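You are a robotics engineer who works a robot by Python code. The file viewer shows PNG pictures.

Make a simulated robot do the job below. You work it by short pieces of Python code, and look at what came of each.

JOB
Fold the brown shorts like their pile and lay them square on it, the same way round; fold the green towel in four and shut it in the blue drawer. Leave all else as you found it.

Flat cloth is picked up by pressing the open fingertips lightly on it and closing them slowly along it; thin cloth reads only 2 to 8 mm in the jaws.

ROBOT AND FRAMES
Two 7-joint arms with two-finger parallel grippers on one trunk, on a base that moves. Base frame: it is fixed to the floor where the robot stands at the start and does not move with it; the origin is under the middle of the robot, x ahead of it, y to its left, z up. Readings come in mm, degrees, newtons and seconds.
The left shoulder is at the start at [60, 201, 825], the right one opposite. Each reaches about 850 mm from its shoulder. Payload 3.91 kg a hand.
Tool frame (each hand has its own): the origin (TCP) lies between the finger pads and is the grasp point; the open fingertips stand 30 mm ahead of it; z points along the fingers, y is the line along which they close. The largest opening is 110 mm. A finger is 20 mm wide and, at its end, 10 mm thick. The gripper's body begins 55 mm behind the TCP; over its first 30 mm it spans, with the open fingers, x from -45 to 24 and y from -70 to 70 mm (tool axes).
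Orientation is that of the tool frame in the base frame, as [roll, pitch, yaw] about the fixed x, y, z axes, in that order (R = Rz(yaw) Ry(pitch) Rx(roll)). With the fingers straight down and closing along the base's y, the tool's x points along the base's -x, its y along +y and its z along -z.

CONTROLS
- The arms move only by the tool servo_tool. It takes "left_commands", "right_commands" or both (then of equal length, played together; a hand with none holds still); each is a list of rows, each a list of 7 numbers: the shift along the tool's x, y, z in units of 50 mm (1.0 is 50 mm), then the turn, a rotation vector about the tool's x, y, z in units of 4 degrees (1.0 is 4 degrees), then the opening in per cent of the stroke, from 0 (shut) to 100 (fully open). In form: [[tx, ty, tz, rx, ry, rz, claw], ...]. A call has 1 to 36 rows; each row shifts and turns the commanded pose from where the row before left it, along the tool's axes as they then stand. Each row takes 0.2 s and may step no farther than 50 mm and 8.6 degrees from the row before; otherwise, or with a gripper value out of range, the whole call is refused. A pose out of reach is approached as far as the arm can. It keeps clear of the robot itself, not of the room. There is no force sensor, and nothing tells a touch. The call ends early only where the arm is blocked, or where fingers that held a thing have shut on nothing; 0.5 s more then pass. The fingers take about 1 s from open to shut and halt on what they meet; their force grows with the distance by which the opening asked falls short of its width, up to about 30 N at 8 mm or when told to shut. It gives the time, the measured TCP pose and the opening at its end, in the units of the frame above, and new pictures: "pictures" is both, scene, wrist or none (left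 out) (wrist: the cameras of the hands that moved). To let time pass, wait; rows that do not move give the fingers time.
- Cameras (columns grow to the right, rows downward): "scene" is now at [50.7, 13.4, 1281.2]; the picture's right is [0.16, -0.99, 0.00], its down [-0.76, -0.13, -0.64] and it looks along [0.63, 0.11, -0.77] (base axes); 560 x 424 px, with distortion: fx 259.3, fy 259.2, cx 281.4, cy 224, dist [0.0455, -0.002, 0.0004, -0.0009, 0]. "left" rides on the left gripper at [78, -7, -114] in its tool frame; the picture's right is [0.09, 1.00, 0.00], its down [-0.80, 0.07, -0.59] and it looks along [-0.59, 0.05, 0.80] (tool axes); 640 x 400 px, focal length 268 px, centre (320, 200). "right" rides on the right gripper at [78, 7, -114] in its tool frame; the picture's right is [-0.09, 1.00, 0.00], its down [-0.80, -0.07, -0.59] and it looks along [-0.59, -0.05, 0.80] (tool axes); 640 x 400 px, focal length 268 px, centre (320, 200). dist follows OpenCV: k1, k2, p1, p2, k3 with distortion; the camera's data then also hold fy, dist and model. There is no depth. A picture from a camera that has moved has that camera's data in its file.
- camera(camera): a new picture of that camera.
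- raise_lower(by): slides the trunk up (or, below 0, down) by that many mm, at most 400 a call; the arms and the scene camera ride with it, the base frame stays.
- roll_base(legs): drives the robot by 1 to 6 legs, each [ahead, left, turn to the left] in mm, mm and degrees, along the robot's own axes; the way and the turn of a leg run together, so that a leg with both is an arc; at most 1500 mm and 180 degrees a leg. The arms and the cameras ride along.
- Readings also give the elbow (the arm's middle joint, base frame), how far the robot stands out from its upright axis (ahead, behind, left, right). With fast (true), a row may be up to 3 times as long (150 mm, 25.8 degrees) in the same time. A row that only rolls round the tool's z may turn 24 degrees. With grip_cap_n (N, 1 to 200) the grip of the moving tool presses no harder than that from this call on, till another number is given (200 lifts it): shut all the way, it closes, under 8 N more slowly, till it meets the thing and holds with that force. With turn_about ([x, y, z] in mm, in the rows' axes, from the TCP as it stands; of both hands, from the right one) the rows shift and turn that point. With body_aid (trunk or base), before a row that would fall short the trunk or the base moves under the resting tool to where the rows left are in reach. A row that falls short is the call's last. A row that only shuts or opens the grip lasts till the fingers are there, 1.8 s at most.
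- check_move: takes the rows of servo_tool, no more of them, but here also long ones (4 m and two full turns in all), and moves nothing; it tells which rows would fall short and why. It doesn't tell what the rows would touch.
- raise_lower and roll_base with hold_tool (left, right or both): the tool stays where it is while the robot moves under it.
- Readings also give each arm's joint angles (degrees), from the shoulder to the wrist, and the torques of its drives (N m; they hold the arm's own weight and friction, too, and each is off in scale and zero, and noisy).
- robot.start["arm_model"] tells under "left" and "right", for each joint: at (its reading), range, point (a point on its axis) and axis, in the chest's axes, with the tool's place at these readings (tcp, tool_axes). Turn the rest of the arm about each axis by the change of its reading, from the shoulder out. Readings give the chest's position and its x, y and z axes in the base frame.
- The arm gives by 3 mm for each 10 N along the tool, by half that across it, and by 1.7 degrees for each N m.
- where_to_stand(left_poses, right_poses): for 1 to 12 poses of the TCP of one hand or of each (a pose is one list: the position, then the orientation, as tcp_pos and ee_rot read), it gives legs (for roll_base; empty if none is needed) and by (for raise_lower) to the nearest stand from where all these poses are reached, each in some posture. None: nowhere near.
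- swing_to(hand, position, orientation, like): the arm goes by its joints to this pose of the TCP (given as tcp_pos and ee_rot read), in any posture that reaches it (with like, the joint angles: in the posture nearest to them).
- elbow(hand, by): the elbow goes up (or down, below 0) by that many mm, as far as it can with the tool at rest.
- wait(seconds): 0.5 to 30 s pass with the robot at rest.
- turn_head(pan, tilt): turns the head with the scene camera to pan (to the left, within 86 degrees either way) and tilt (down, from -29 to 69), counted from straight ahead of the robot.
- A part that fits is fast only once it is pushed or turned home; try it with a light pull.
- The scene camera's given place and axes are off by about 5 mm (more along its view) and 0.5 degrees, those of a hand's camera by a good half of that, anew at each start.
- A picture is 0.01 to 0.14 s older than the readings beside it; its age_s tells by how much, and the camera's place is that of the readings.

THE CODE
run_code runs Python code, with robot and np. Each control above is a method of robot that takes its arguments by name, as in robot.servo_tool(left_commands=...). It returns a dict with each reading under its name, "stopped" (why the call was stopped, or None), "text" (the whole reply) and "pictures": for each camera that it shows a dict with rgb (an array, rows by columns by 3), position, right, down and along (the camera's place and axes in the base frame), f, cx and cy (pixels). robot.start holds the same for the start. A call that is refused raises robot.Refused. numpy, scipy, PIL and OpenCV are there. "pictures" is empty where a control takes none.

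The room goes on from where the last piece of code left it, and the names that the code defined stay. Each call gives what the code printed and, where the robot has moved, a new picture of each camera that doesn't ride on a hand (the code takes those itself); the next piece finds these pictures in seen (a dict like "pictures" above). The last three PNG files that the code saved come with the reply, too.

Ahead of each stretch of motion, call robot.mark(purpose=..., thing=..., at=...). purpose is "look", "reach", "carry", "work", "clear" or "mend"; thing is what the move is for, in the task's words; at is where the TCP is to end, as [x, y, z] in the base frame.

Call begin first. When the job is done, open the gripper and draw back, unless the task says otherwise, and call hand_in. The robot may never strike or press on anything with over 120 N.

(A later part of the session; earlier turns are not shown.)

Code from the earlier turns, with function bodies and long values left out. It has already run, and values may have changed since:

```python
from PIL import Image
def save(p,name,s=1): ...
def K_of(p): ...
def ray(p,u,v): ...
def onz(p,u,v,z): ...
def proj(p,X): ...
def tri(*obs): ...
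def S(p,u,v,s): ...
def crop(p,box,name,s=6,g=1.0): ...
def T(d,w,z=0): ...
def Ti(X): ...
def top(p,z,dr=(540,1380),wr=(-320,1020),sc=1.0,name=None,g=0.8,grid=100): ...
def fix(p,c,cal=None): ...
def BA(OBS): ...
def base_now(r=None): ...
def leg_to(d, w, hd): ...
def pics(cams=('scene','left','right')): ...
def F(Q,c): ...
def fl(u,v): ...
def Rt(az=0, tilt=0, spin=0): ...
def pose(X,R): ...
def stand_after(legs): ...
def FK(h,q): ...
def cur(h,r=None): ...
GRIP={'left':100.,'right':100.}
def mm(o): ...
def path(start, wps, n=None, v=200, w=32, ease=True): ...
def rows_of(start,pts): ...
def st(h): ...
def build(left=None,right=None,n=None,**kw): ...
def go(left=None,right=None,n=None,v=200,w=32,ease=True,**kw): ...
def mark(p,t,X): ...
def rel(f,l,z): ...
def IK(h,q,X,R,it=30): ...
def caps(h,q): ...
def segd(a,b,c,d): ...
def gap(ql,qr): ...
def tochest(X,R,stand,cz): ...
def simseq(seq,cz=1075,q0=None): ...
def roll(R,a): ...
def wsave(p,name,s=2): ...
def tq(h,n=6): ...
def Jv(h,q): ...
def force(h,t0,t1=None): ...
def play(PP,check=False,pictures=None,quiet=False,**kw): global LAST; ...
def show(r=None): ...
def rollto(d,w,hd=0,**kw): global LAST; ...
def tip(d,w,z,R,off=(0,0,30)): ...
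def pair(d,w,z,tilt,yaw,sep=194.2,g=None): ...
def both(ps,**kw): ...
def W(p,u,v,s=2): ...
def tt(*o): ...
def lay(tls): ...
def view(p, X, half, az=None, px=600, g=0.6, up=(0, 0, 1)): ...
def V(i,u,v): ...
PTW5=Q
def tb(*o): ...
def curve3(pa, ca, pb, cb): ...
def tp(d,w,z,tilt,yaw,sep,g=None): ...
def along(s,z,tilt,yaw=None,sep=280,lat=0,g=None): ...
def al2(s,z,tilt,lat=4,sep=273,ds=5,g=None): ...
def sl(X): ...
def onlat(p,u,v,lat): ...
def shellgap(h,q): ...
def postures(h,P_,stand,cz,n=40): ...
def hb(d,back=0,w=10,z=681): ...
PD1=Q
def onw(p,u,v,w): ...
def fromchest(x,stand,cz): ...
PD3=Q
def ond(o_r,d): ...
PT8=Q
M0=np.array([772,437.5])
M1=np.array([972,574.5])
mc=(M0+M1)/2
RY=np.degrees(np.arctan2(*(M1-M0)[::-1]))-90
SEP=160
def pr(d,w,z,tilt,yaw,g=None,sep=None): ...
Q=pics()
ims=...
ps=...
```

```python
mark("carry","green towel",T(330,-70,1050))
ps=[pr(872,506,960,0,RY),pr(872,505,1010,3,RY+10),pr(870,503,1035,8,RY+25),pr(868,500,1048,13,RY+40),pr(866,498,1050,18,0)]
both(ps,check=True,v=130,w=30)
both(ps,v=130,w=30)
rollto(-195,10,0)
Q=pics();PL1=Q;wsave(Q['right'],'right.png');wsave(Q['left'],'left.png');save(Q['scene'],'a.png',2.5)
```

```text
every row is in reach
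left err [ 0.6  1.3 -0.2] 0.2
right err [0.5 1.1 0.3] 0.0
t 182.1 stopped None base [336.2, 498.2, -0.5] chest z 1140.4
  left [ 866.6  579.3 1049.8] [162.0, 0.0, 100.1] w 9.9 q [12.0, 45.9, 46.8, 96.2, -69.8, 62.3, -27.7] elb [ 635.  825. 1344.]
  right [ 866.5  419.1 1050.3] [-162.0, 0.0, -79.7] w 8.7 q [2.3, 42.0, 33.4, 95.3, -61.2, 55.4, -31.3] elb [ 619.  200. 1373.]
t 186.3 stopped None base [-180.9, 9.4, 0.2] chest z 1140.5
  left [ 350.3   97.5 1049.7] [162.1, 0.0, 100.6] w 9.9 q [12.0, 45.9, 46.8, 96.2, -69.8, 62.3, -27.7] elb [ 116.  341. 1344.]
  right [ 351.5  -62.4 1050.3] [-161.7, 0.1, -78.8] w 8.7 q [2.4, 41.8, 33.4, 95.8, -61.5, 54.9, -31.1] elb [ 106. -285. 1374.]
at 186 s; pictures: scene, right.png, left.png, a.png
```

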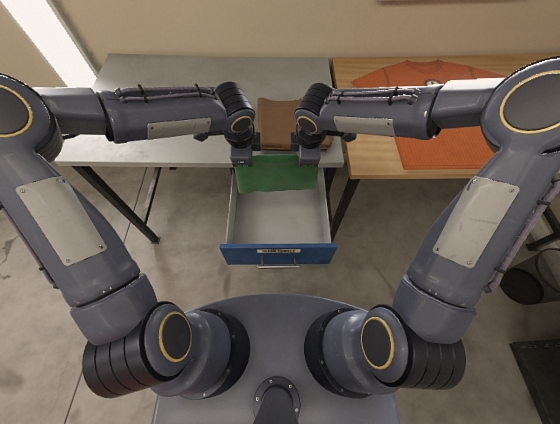

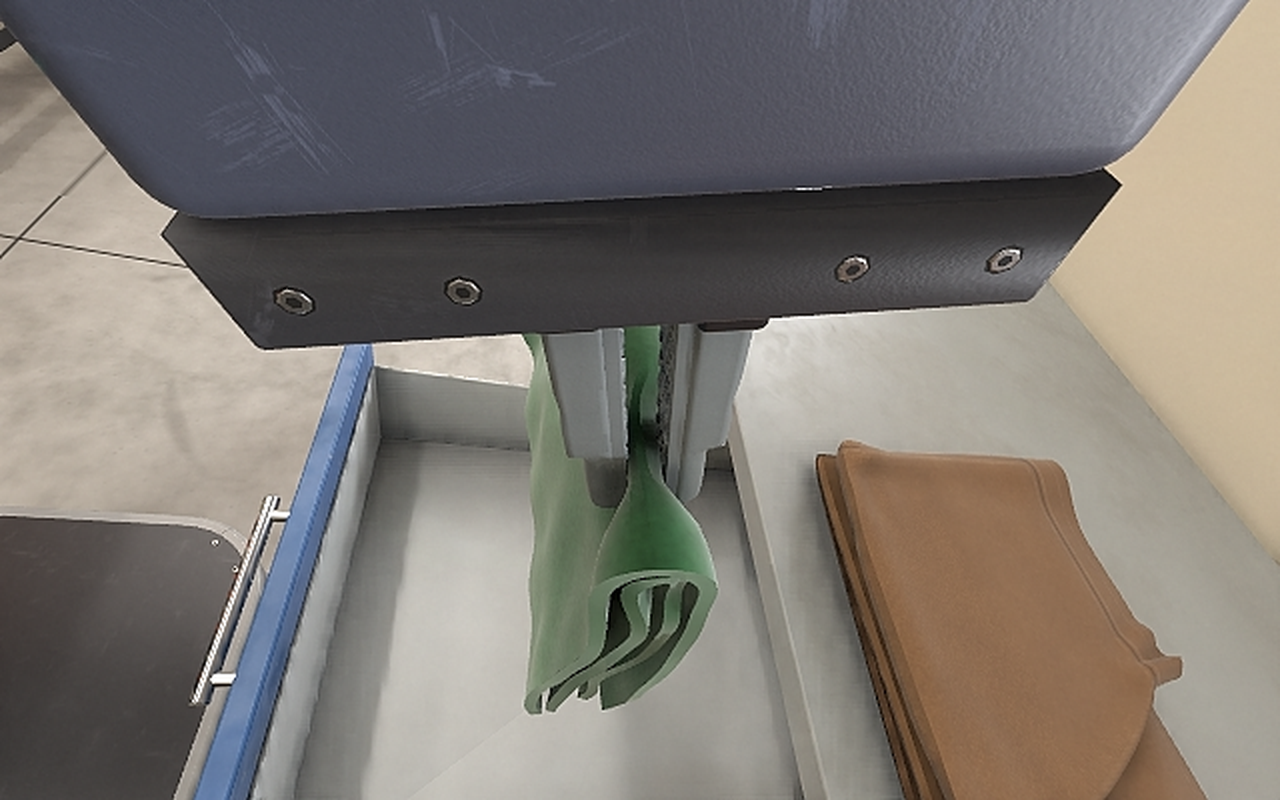

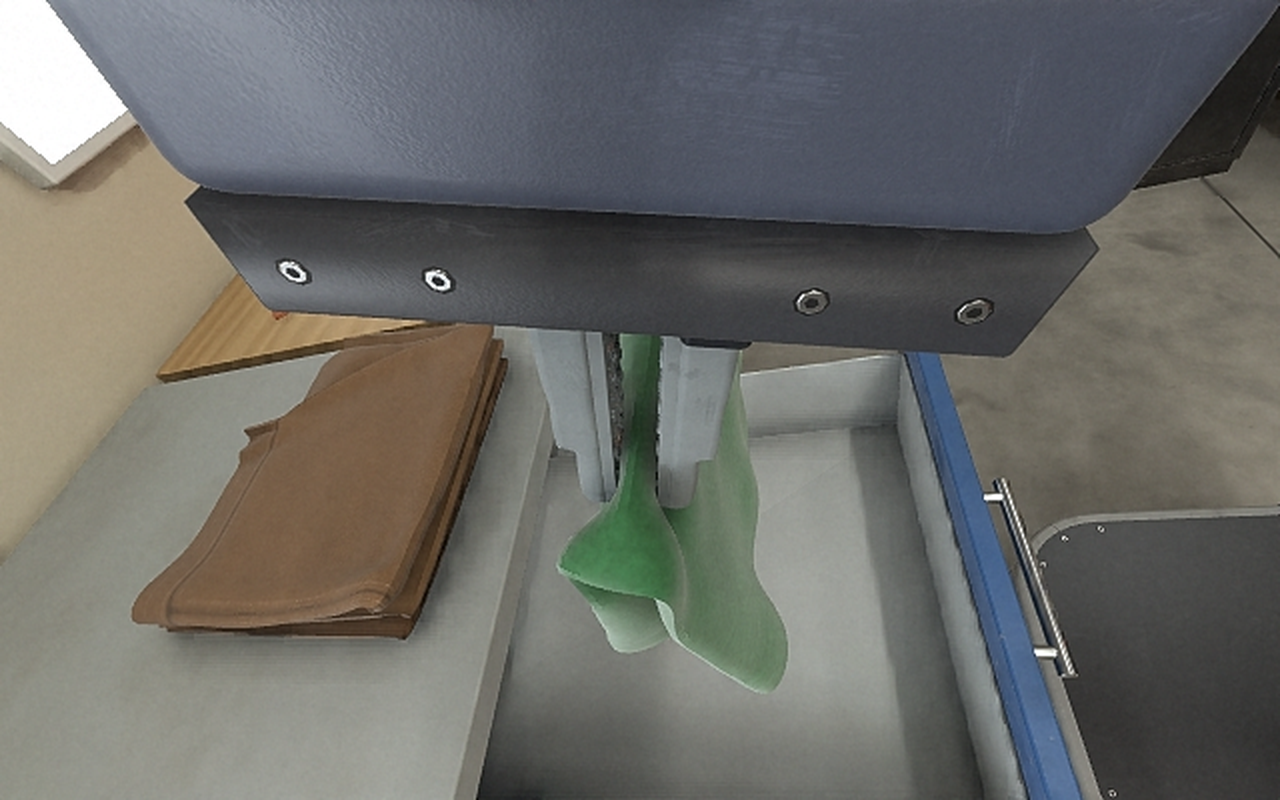

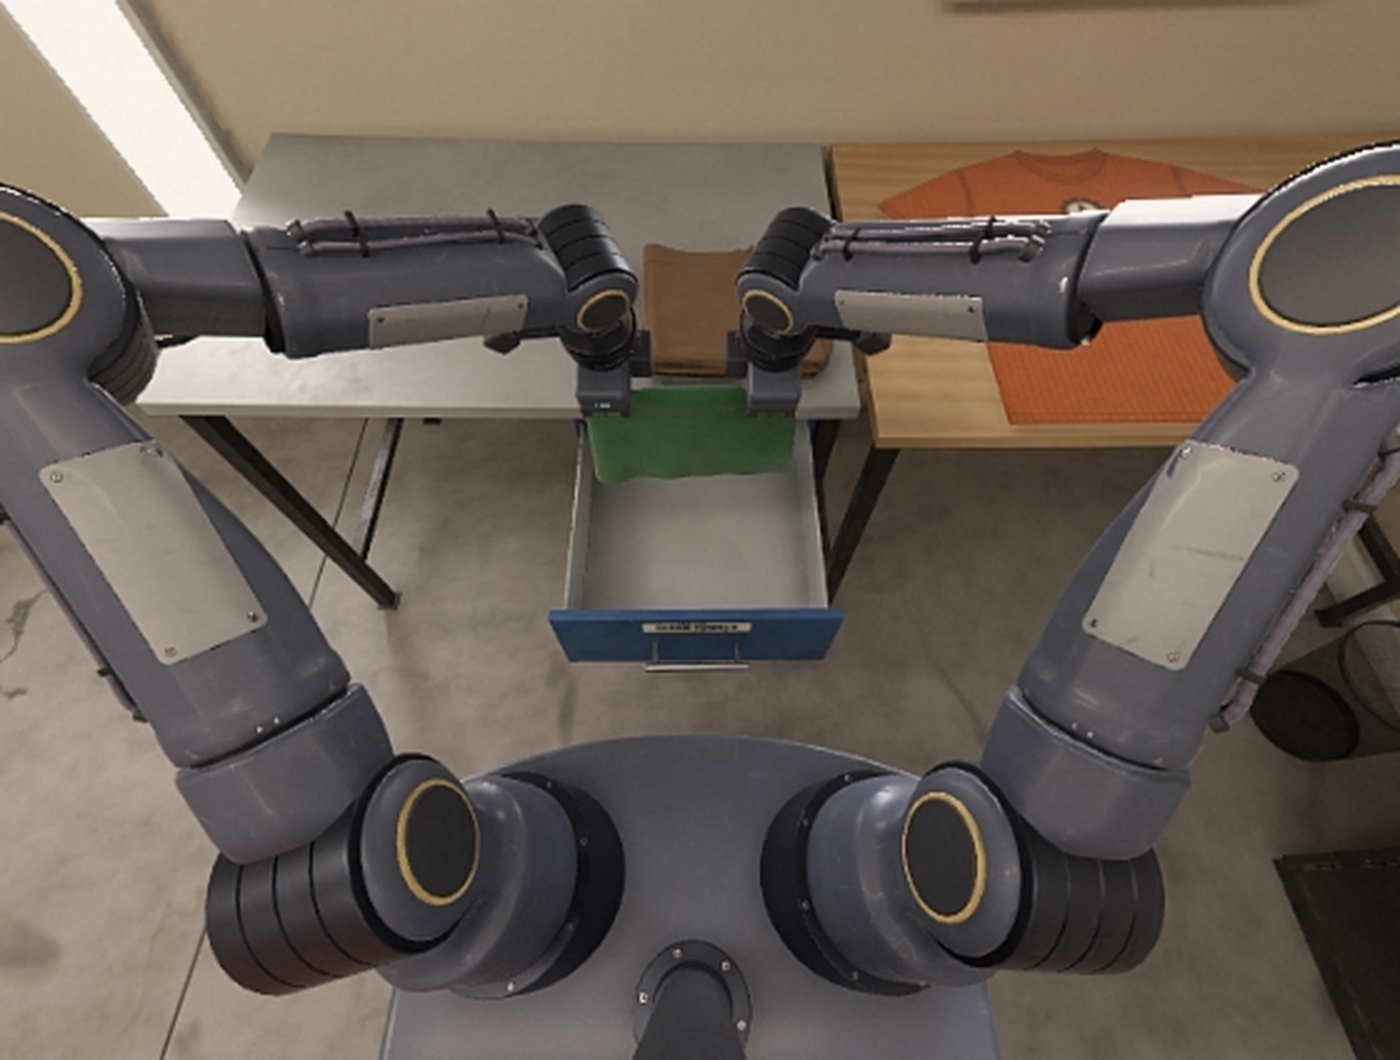

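```python
lq,rq,sq=F(PL1,'left'),F(PL1,'right'),F(PL1,'scene')
print('handle',tt(W(rq,272,497),W(lq,1070,675)),tt(W(rq,197,705),W(lq,1002,480)))
print('floor R',tt(W(lq,897,425),S(F(PD3,'scene'),822,521,2)),ond(ray(*W(lq,897,425)),224))
print('floor L',ond(ray(*W(rq,381,437)),224),ond(ray(*W(rq,381,437)),226))
print('wall top L',tt(W(rq,373,366),S(sq,567,611,2.5)),'R',ond(ray(*W(lq,897,354)),224))
def onwp(o_r,w):
    o,r=o_r;o=Ti(o);r=Ti(r);return np.round(o+r*(w-o[1])/r[1],1)
for w in (184,188,192): print(w,onwp(ray(*W(rq,381,437)),w),onwp(ray(*W(rq,520,449)),w),onwp(ray(*W(rq,375,366)),w))
for w in (-164,-168,-172): print(w,onwp(ray(*W(lq,897,425)),w),onwp(ray(*W(lq,760,438)),w),onwp(ray(*W(lq,897,354)),w))
print('table edge',[np.round(Ti(onz(*W(rq,u,v),800))) for u,v in [(745,440),(832,799)]],[np.round(Ti(onz(*W(lq,u,v),800))) for u,v in [(535,450),(458,799)]])
print('towel bottom',tt(W(lq,770,692),S(sq,603,483,2.5)),tt(W(rq,532,713),S(sq,790,470,2.5)))
def clear(p):
    g=[]
    for X,R,_ in p:
        pts=[[x,y,z] for x in (-45,24) for y in (-72,72) for z in (-55,-85,-120)]+[[45*np.cos(a),45*np.sin(a),z] for a in np.arange(8)*np.pi/4 for z in (-130,-170,-205)]+[[x,y,z] for x in (-10,10) for y in (-22,22) for z in (0,)]+[[x,y,30] for x in (-10,10) for y in (-15,15)]+[[x,y,-55] for x in (-12,12) for y in (-30,30)]
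        A=np.array([Ti(v) for v in X+R.apply(pts)])
        def box(lo,hi): return np.linalg.norm(np.maximum(np.maximum(lo-A,A-hi),0),axis=1).min()
        g.append([box(np.array([548,-300,770]),np.array([900,900,800])),box(np.array([200,-190,600]),np.array([226,212,770])),A[:,2].min()-618])
    return np.round(np.min(g,0))
for a in [(470,900,26),(502,830,32),(508,785,34),(498,762,32),(460,730,26),(410,690,22),(375,662,26),(362,655,28),(340,670,22),(330,700,10)]:
    print(a,clear(pr(a[0],10,a[1],a[2],0)))
```

```text
handle (array([164.6,  82.5, 684.3]), [1.0, 1.0]) (array([164.7, -66.6, 682.1]), [1.3, 1.3])
floor R (array([244.8, -84.5, 753.5]), [0.3, 0.3]) [ 224.  -168.3  624.3]
floor L [224.  188.9 620.6] [226.  181.4 632.8]
wall top L (array([223.8, 188.3, 741.7]), [1.5, 1.5]) R [ 224.  -192.7  713.1]
184 [225.3 184.  628.6] [367.9 184.  633.2] [225.5 184.  745.7]
188 [224.2 188.  622. ] [368.6 188.  626.8] [224.4 188.  740.6]
192 [223.2 192.  615.5] [369.3 192.  620.3] [223.3 192.  735.5]
-164 [ 225.1 -164.   631. ] [ 368.2 -164.   629.2] [ 230.7 -164.   747.7]
-168 [ 224.1 -168.   624.8] [ 368.8 -168.   622.9] [ 229.7 -168.   742.8]
-172 [ 223.1 -172.   618.6] [ 369.5 -172.   616.7] [ 228.8 -172.   738. ]
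table edge [array([549., 115., 800.]), array([ 552., -146.,  800.])] [array([546., -62., 800.]), array([541., 187., 800.])]
towel bottom (array([341.5, 131.2, 885.9]), [2.3, 2.3]) (array([ 348.1, -109.1,  911. ]), [2.1, 2.1])
(470, 900, 26) [ 95. 214. 248.]
(502, 830, 32) [ 21. 194. 179.]
(508, 785, 34) [ 11. 172. 134.]
(498, 762, 32) [ 31. 157. 111.]
(460, 730, 26) [ 49. 122.  78.]
(410, 690, 22) [92. 72. 39.]
(375, 662, 26) [135.  32.  10.]
(362, 655, 28) [152.  16.   3.]
(340, 670, 22) [163.   2.  19.]
(330, 700, 10) [157.  18.  50.]
at 186 s; pictures: none, as the robot has not moved
```

```python
WP=[(430,980,22),(482,880,28),(499,820,32),(503,788,34),(490,763,32),(453,731,28),(405,695,25),(372,674,24),(357,667,24)]
ps=[pr(d,10,z,t,0.2) for d,z,t in WP]
PP=build([p[0] for p in ps],[p[1] for p in ps],v=125)
print(len(PP['left']),np.min([clear((a,b)) for a,b in zip(PP['left'],PP['right'])],0))
mark("carry","green towel",ps[-1][1][0])
t=play(PP,check=True)
if 'every' in t: play(PP)
Q=pics();PL2=Q;wsave(Q['right'],'right.png');wsave(Q['left'],'left.png')
```

```text
22 [16. 16. 15.]
every row is in reach
left err [ 0.7 -0.1 -0.1] 0.2
right err [0.5 0.  0.1] 0.2
t 191.1 stopped None base [-181.0, 9.3, 0.2] chest z 1140.5
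  left [357.4  89.9 666.9] [156.0, 0.2, 100.5] w 9.9 q [13.6, 93.5, 21.0, 79.4, -128.2, 38.4, 11.5] elb [ 206.  281. 1094.]
  right [357.7 -70.  667.1] [-155.8, 0.1, -79.6] w 8.7 q [5.2, 90.8, 9.3, 79.8, -126.7, 30.5, 22.7] elb [ 217. -217. 1126.]
at 191 s; pictures: scene, right.png, left.png
```

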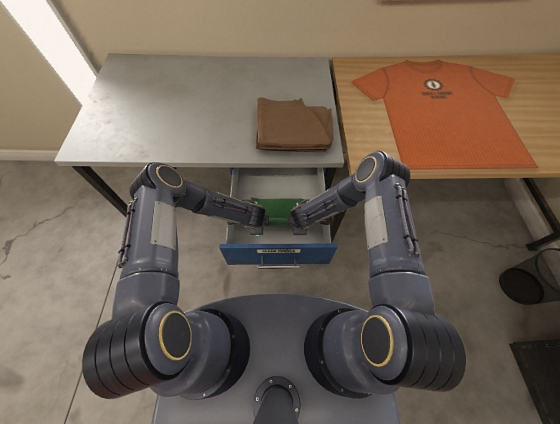

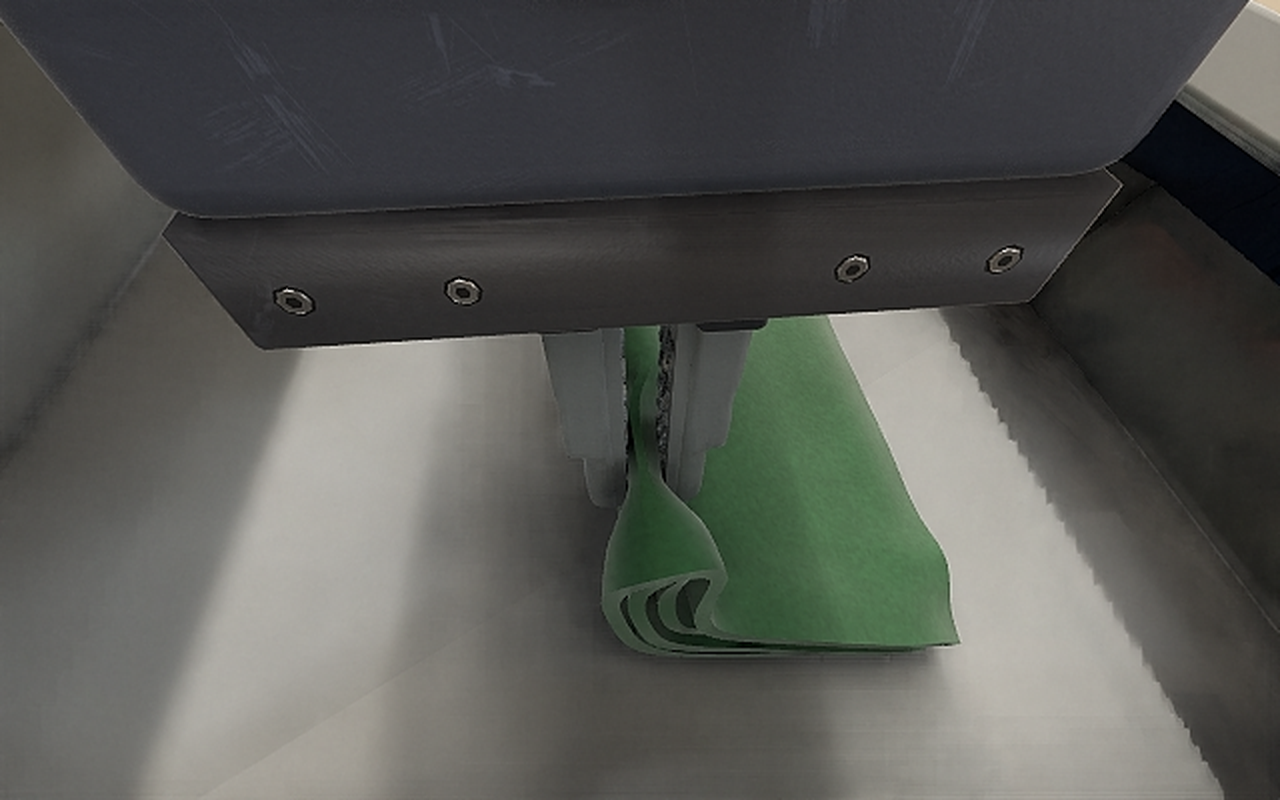

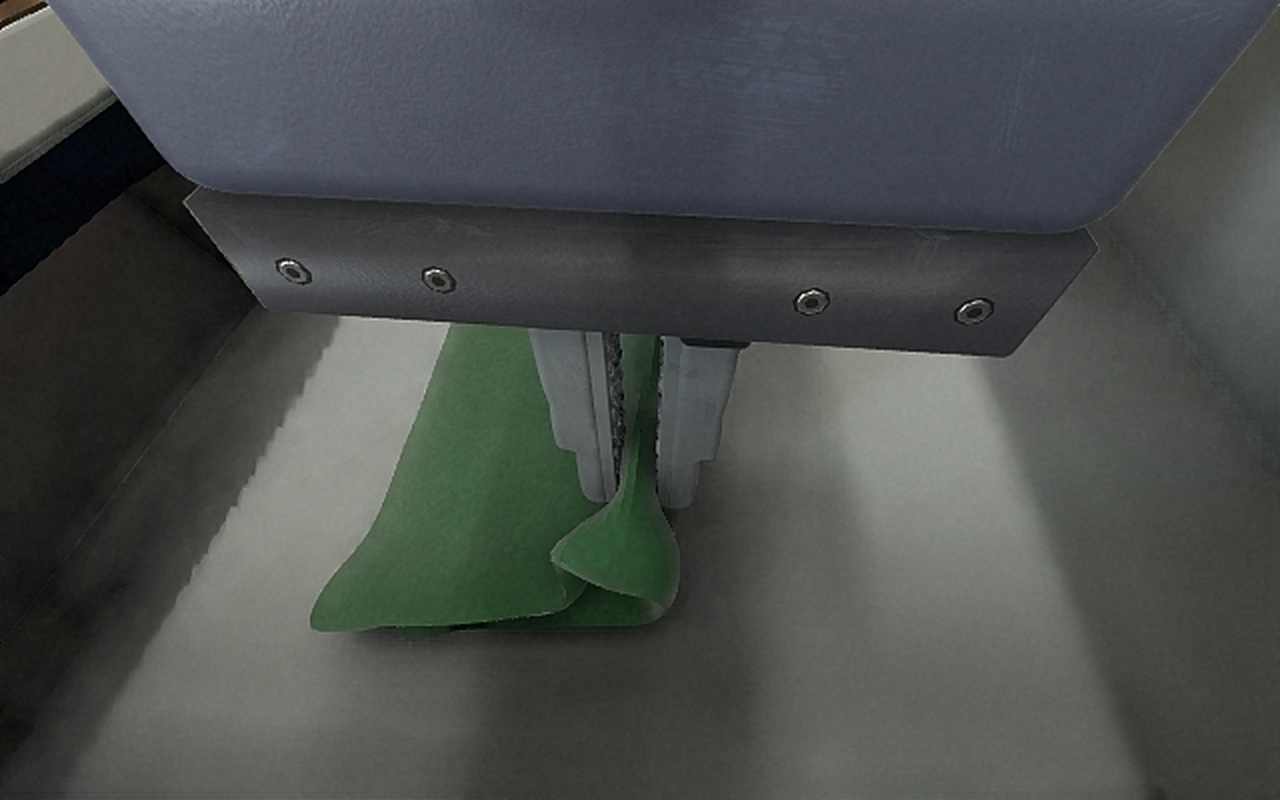

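```python
mark("clear","green towel",T(380,-80,860))
both([pr(354,10,671,23,0.2,g=mm(46))],n=4,ease=False,quiet=True)
ps=[pr(340,10,700,14,0.2),pr(352,10,760,8,0.2,sep=166),pr(385,10,860,6,0.2,sep=190)]
PP=build([p[0] for p in ps],[p[1] for p in ps],v=120)
print(np.min([clear((a,b)) for a,b in zip(PP['left'],PP['right'])],0))
play(PP)
Q=pics();PL3=Q;wsave(Q['right'],'right.png');wsave(Q['left'],'left.png')
a=top(F(Q,'right'),632,dr=(240,560),wr=(-170,190),sc=1.9,grid=50);b=top(F(Q,'left'),632,dr=(240,560),wr=(-170,190),sc=1.9,grid=50)
Image.fromarray(np.hstack([b,a])).save('a.png')
```

```text
[134.  12.  29.]
left err [0.2 0.7 0.2] 0.1
right err [ 0.1  0.5 -0.2] 0.1
t 194.9 stopped None base [-181.0, 9.3, 0.2] chest z 1141.4
  left [384.9 105.7 860.2] [173.9, 0.1, 100.5] w 46.0 q [13.2, 71.3, 36.5, 80.0, -74.5, 56.8, -35.4] elb [ 190.  319. 1218.]
  right [385.4 -84.5 859.8] [-174.0, 0.0, -79.6] w 45.8 q [6.5, 67.3, 24.1, 80.1, -62.9, 49.1, -39.4] elb [ 190. -267. 1252.]
at 195 s; pictures: scene, right.png, left.png, a.png
```

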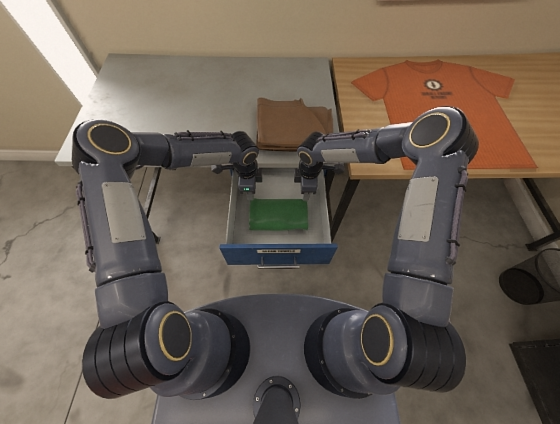

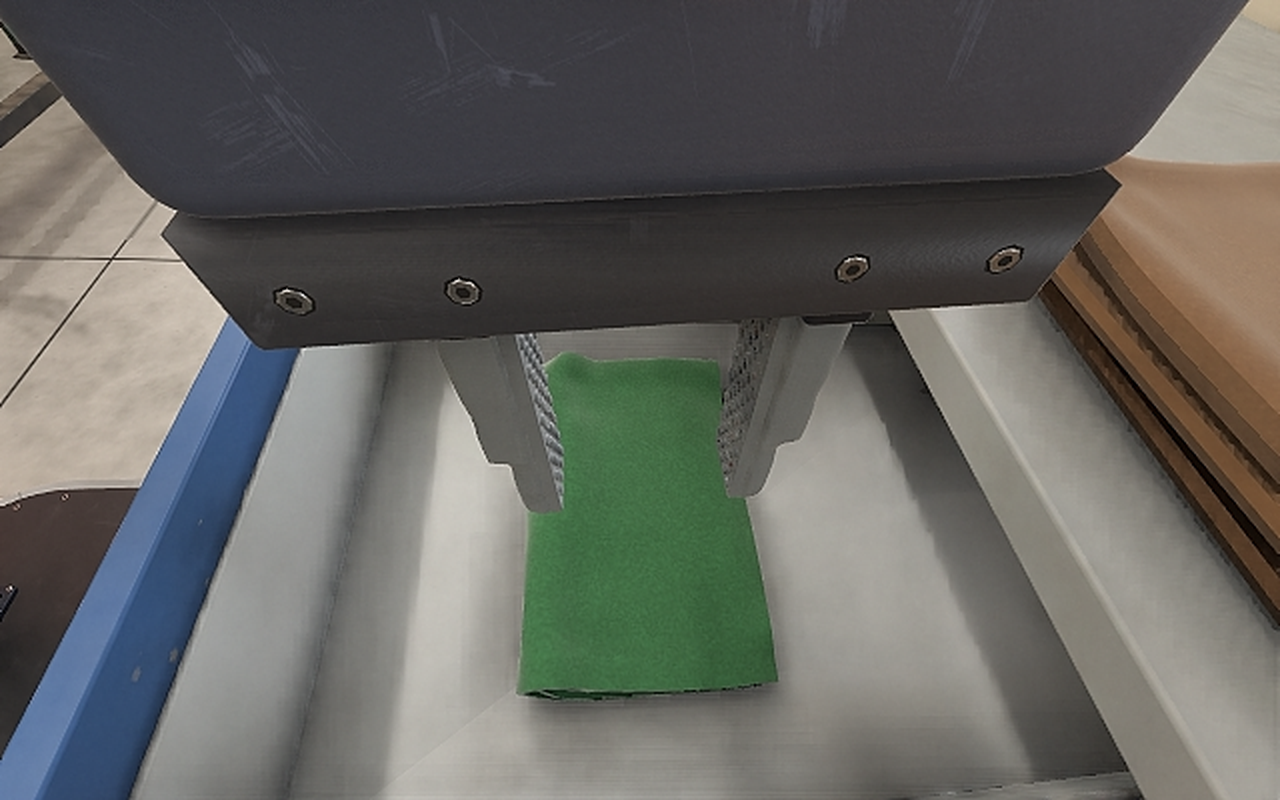

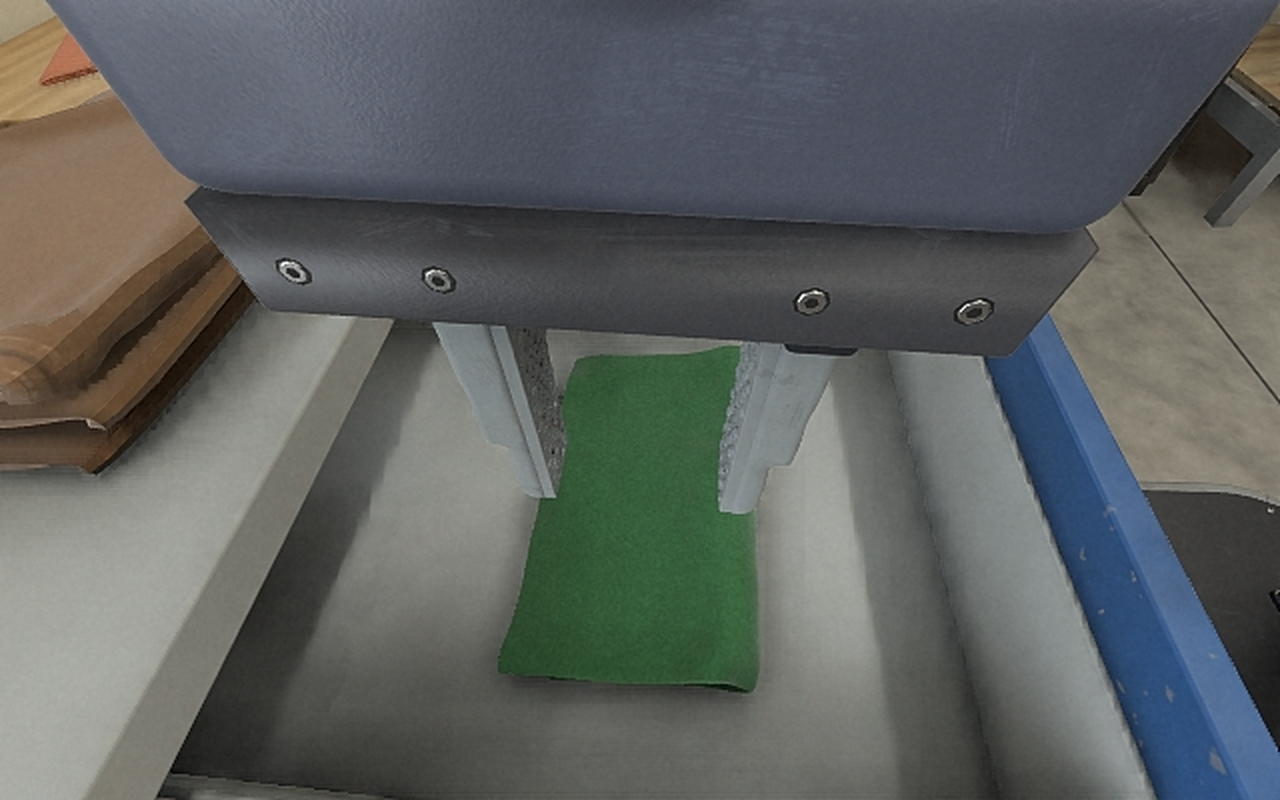

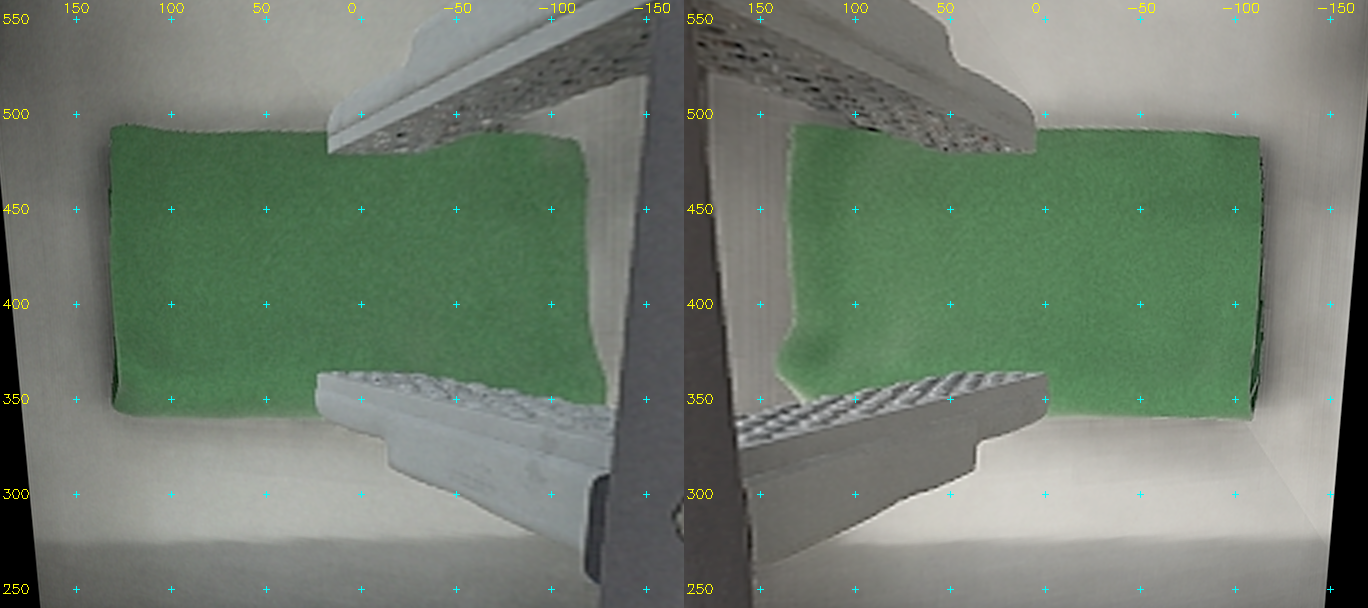

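```python
V2=[view(F(PL3,'left'),T(420,130,630),100,px=700,g=0.45,up=T(0,-1,0)),view(F(PL3,'right'),T(420,-112,630),100,px=700,g=0.5,up=T(0,1,0))]
Image.fromarray(np.hstack([V2[0]['rgb'],V2[1]['rgb']])).save('a.png')
V3=[view(F(PL2,'left'),T(430,130,630),100,px=700,g=0.45,up=T(0,-1,0)),view(F(PL2,'right'),T(430,-112,630),100,px=700,g=0.5,up=T(0,1,0))]
Image.fromarray(np.hstack([V3[0]['rgb'],V3[1]['rgb']])).save('b.png')
l2_,r2_=F(PL2,'left'),F(PL2,'right')
print('before release: upper L',Ti(onz(*W(l2_,312,628),636)),'lower L',Ti(onz(*W(l2_,405,634),626)),'upper R',Ti(onz(*W(r2_,959,643),633)),'lower R',Ti(onz(*W(r2_,925,653),626)))
```

```text
before release: upper L [492.08529198 131.42650456 636.        ] lower L [458.61483882 131.16279285 626.        ] upper R [ 487.10229309 -112.21041924  633.        ] lower R [ 477.76342253 -113.84806665  626.        ]
at 195 s; pictures: a.png, b.png
```

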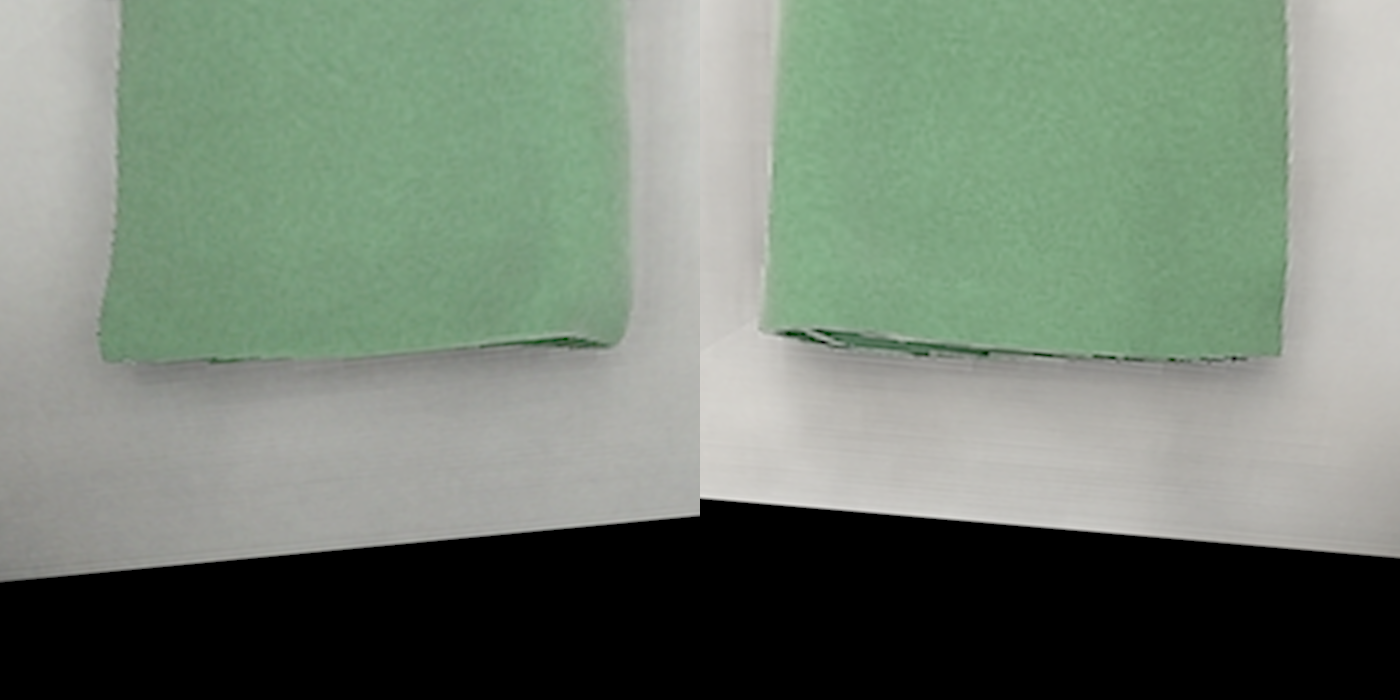

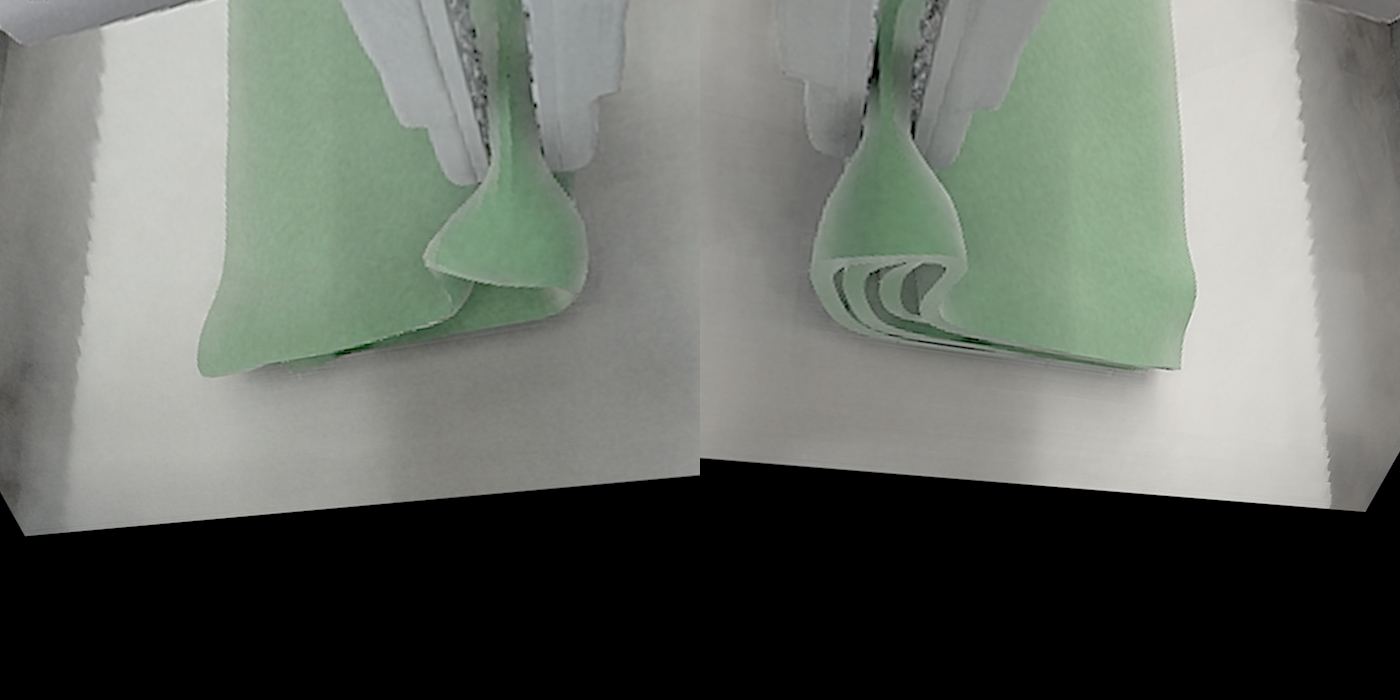

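```python
l3_,r3_,s3_=F(PL3,'left'),F(PL3,'right'),F(PL3,'scene')
print('far-left',tt(W(l3_,499,668),W(r3_,719,361)))
print('far-right',tt(W(l3_,578,359),W(r3_,777,681)))
print('near-left',tt(W(l3_,752,688),W(r3_,556,355)))
# silhouette of the left edge seen from the right hand, laid on the edge's plan position seen from the left hand
for u,v in [(570,352),(590,361),(620,360),(650,357),(690,359),(715,361)]:
    o,r=ray(*W(r3_,u,v));o=Ti(o);r=Ti(r);print(np.round(o+r*(128-o[1])/r[1]),end=' ')
print()
for u,v in [(738,346),(700,353),(650,355),(600,356),(580,359)]:
    o,r=ray(*W(l3_,u,v));o=Ti(o);r=Ti(r);print(np.round(o+r*(-111-o[1])/r[1]),end=' ')
def cropf(p,box,s,g):
    im=Image.fromarray((255*(p['rgb'][::-1,::-1]/255.)**g).astype(np.uint8)).crop(box);return np.array(im.resize((im.width*s,im.height*s),Image.LANCZOS))
Image.fromarray(np.vstack([cropf(PL2['left'],(145,290,285,335),10,.42),cropf(PL3['left'],(245,320,385,360),10,.42)])).save('a.png')
Image.fromarray(cropf(PL1['left'],(265,240,415,360),7,.6)).save('b.png')
```

```text
far-left (array([493.8, 130. , 634.2]), [1.7, 1.7])
far-right (array([ 485.5, -112.8,  633.6]), [1.3, 1.3])
near-left (array([352.4, 130.3, 641.6]), [6.6, 6.6])
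[370. 128. 647.] [386. 128. 636.] [411. 128. 638.] [435. 128. 642.] [469. 128. 639.] [491. 128. 637.] 
[ 350. -111.  651.] [ 380. -111.  642.] [ 421. -111.  640.] [ 464. -111.  639.] [ 482. -111.  635.]
at 195 s; pictures: a.png, b.png
```

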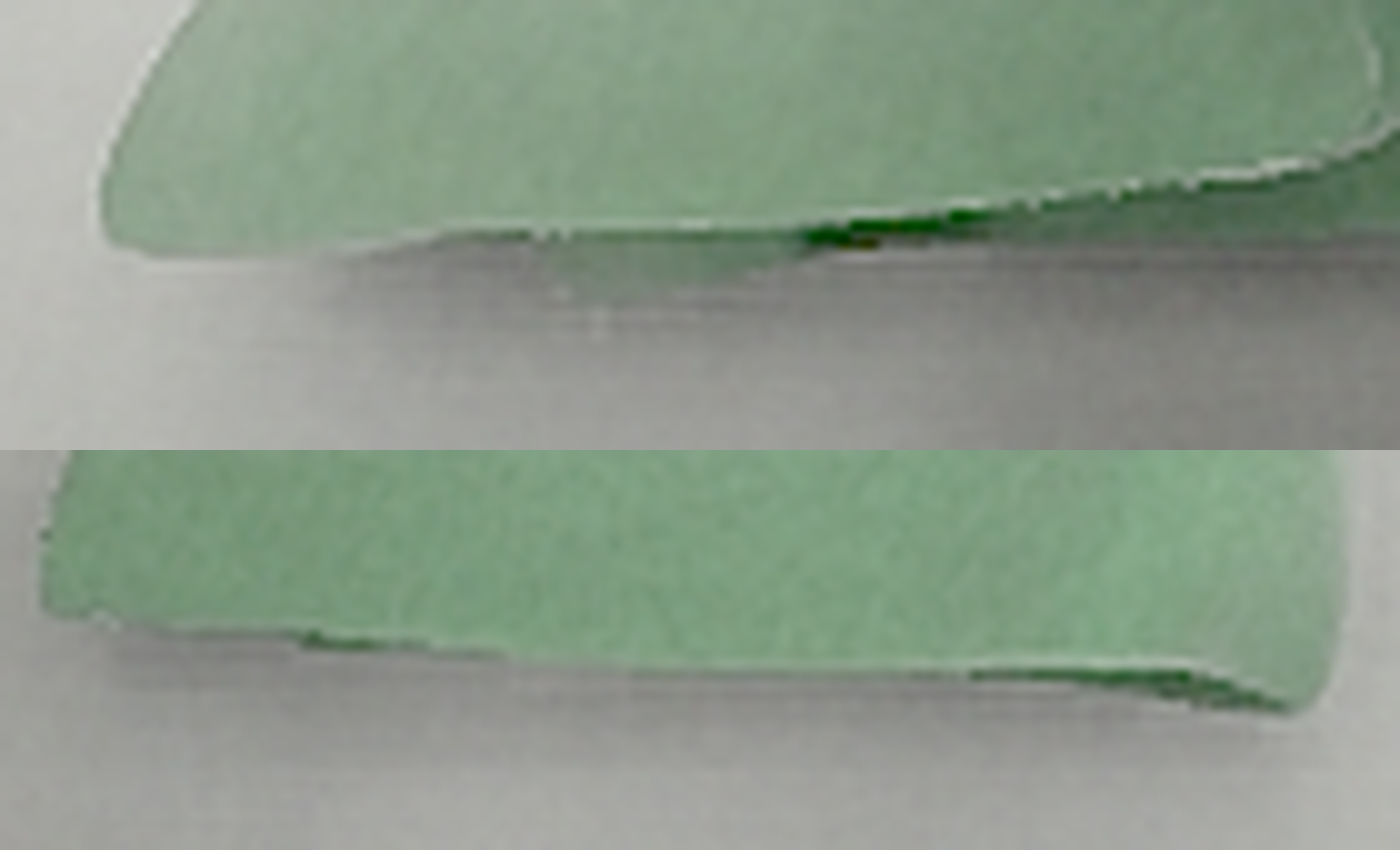

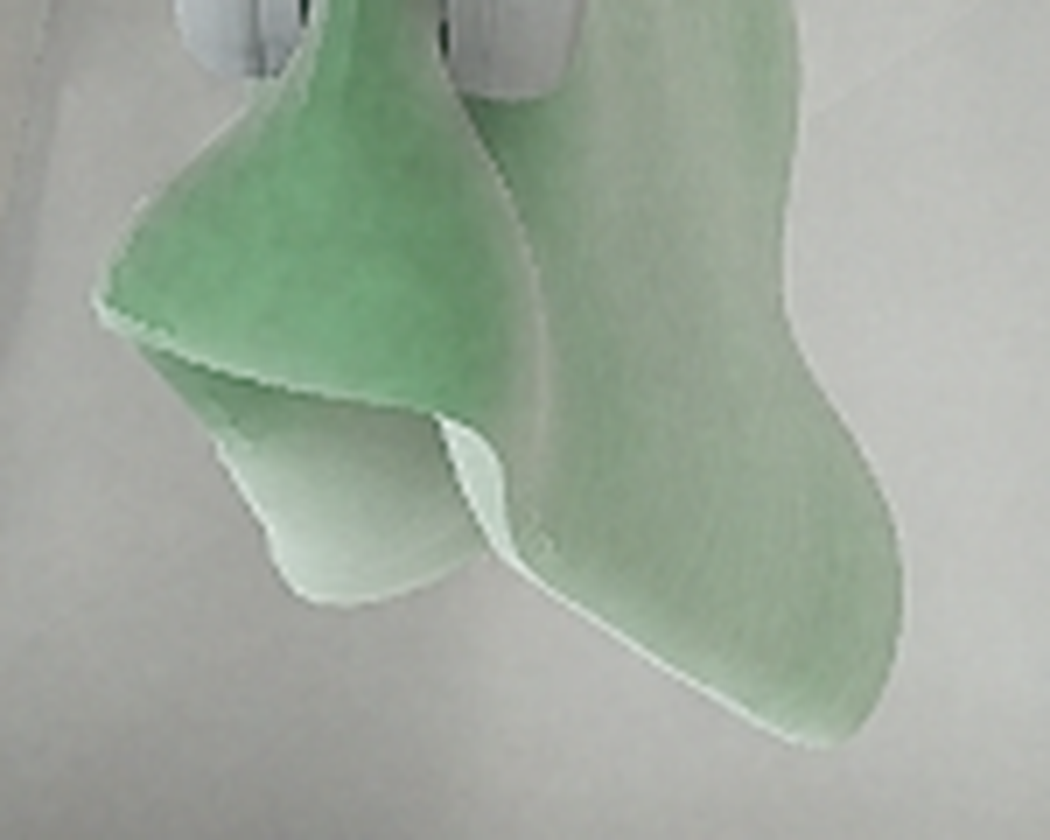

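```python
RLv,RRv=Rt(0,0,-90),Rt(0,0,90)
mark("mend","green towel, uneven fold",T(346,112,668))
go(left=[(T(370,112,740),RLv,0),(T(368,112,690),RLv,0),(T(367,112,669),RLv,0)],right=[(T(362,-94,740),RRv,0),(T(359,-94,690),RRv,0),(T(358,-94,670),RRv,0)],v=140)
Qa=pics(['left','right'])
go(left=[(T(347,112,668),RLv,0)],right=[(T(351,-94,669),RRv,0)],n=4)
Qb=pics(['left','right'])
def four(Qa,Qb,name):
    rows=[np.hstack([cropf(q['left'],(120,200,400,380),2,.5),cropf(q['right'],(240,200,520,380),2,.6)]) for q in (Qa,Qb)]
    Image.fromarray(np.vstack(rows)).resize((1400,900),Image.LANCZOS).save(name)
four(Qa,Qb,'a.png')
```

```text
left err [-0.   0.3  0. ] 0.2
right err [ 0.7  0.1 -0.4] 0.2
t 197.0 stopped None base [-181.0, 9.3, 0.2] chest z 1141.2
  left [367.  112.3 669. ] [-179.9, 0.2, 100.4] w 0.0 q [15.5, 95.8, 29.4, 60.2, -77.9, 49.3, -43.1] elb [ 202.  285. 1079.]
  right [358.7 -93.9 669.6] [179.9, 0.0, -79.5] w 0.0 q [11.2, 92.2, 19.1, 63.3, -67.7, 42.4, -43.6] elb [ 211. -247. 1107.]
left err [ 0.6  0.2 -0.1] 0.2
right err [0.3 0.2 0.1] 0.2
t 198.2 stopped None base [-181.0, 9.3, 0.2] chest z 1141.1
  left [347.6 112.2 667.9] [180.0, 0.2, 100.4] w 0.0 q [15.9, 94.1, 27.4, 65.7, -79.8, 46.8, -38.4] elb [ 202.  292. 1087.]
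  right [351.3 -93.8 669.1] [180.0, 0.0, -79.5] w 0.0 q [11.1, 91.5, 18.2, 65.4, -68.4, 41.1, -41.8] elb [ 212. -247. 1111.]
at 198 s; pictures: scene, a.png
```

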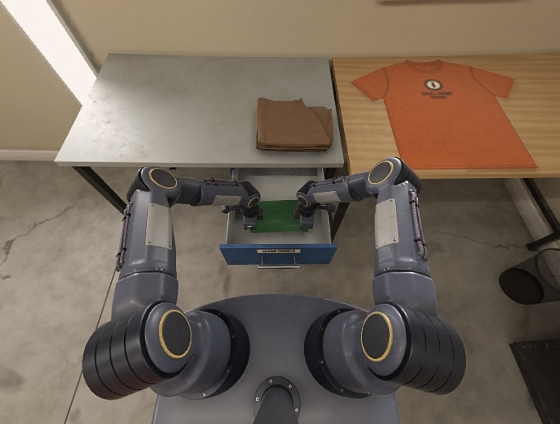

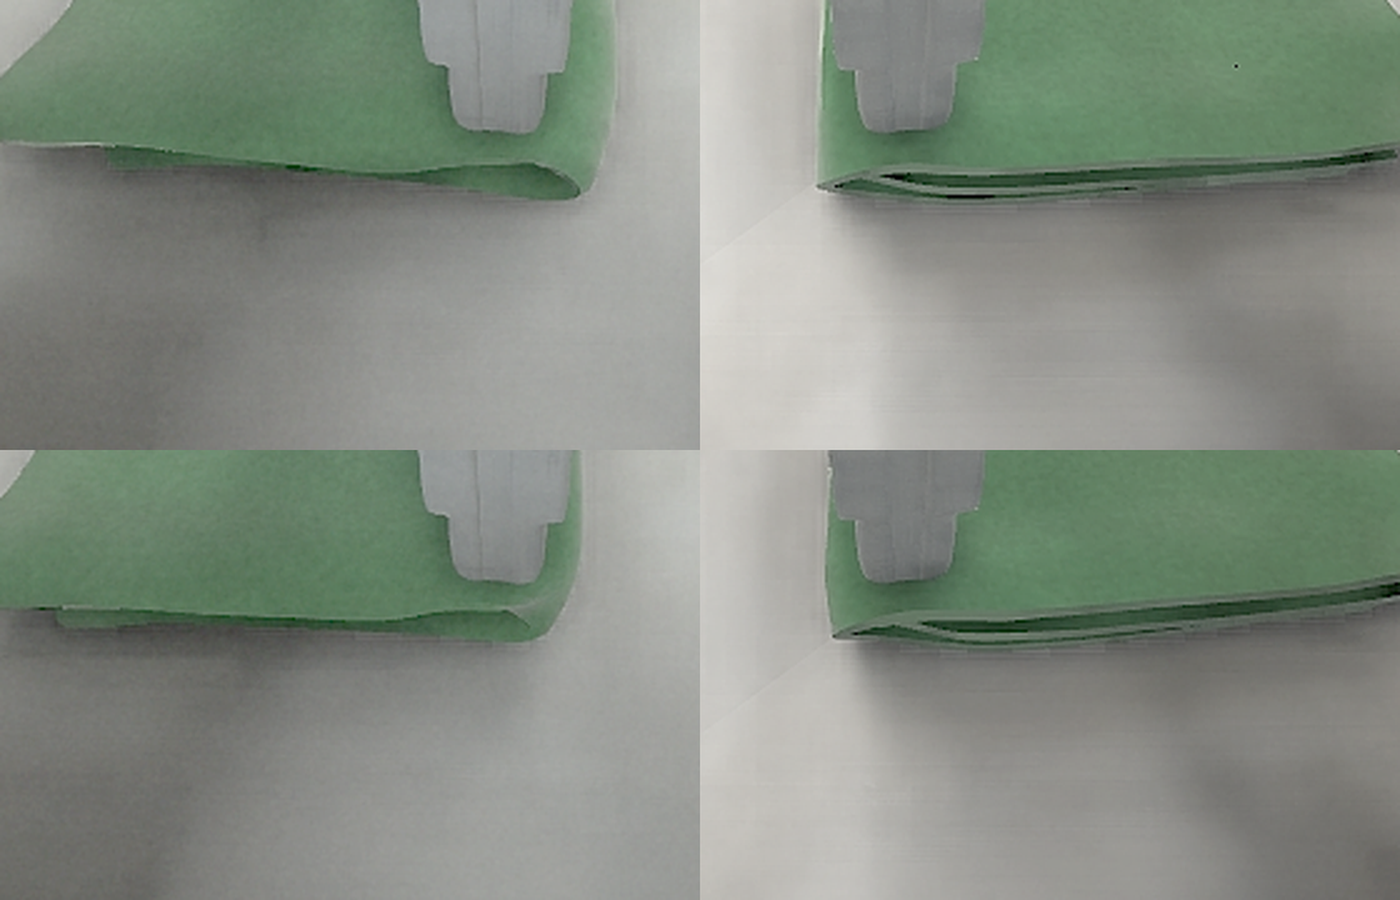

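```python
Qc=pics()
wsave(F(Qc,'left'),'l.png'); wsave(F(Qc,'right'),'r.png'); save(F(Qc,'scene'),'s.png',2) if True else None
```

```text
at 198 s; pictures: l.png, r.png, s.png
```

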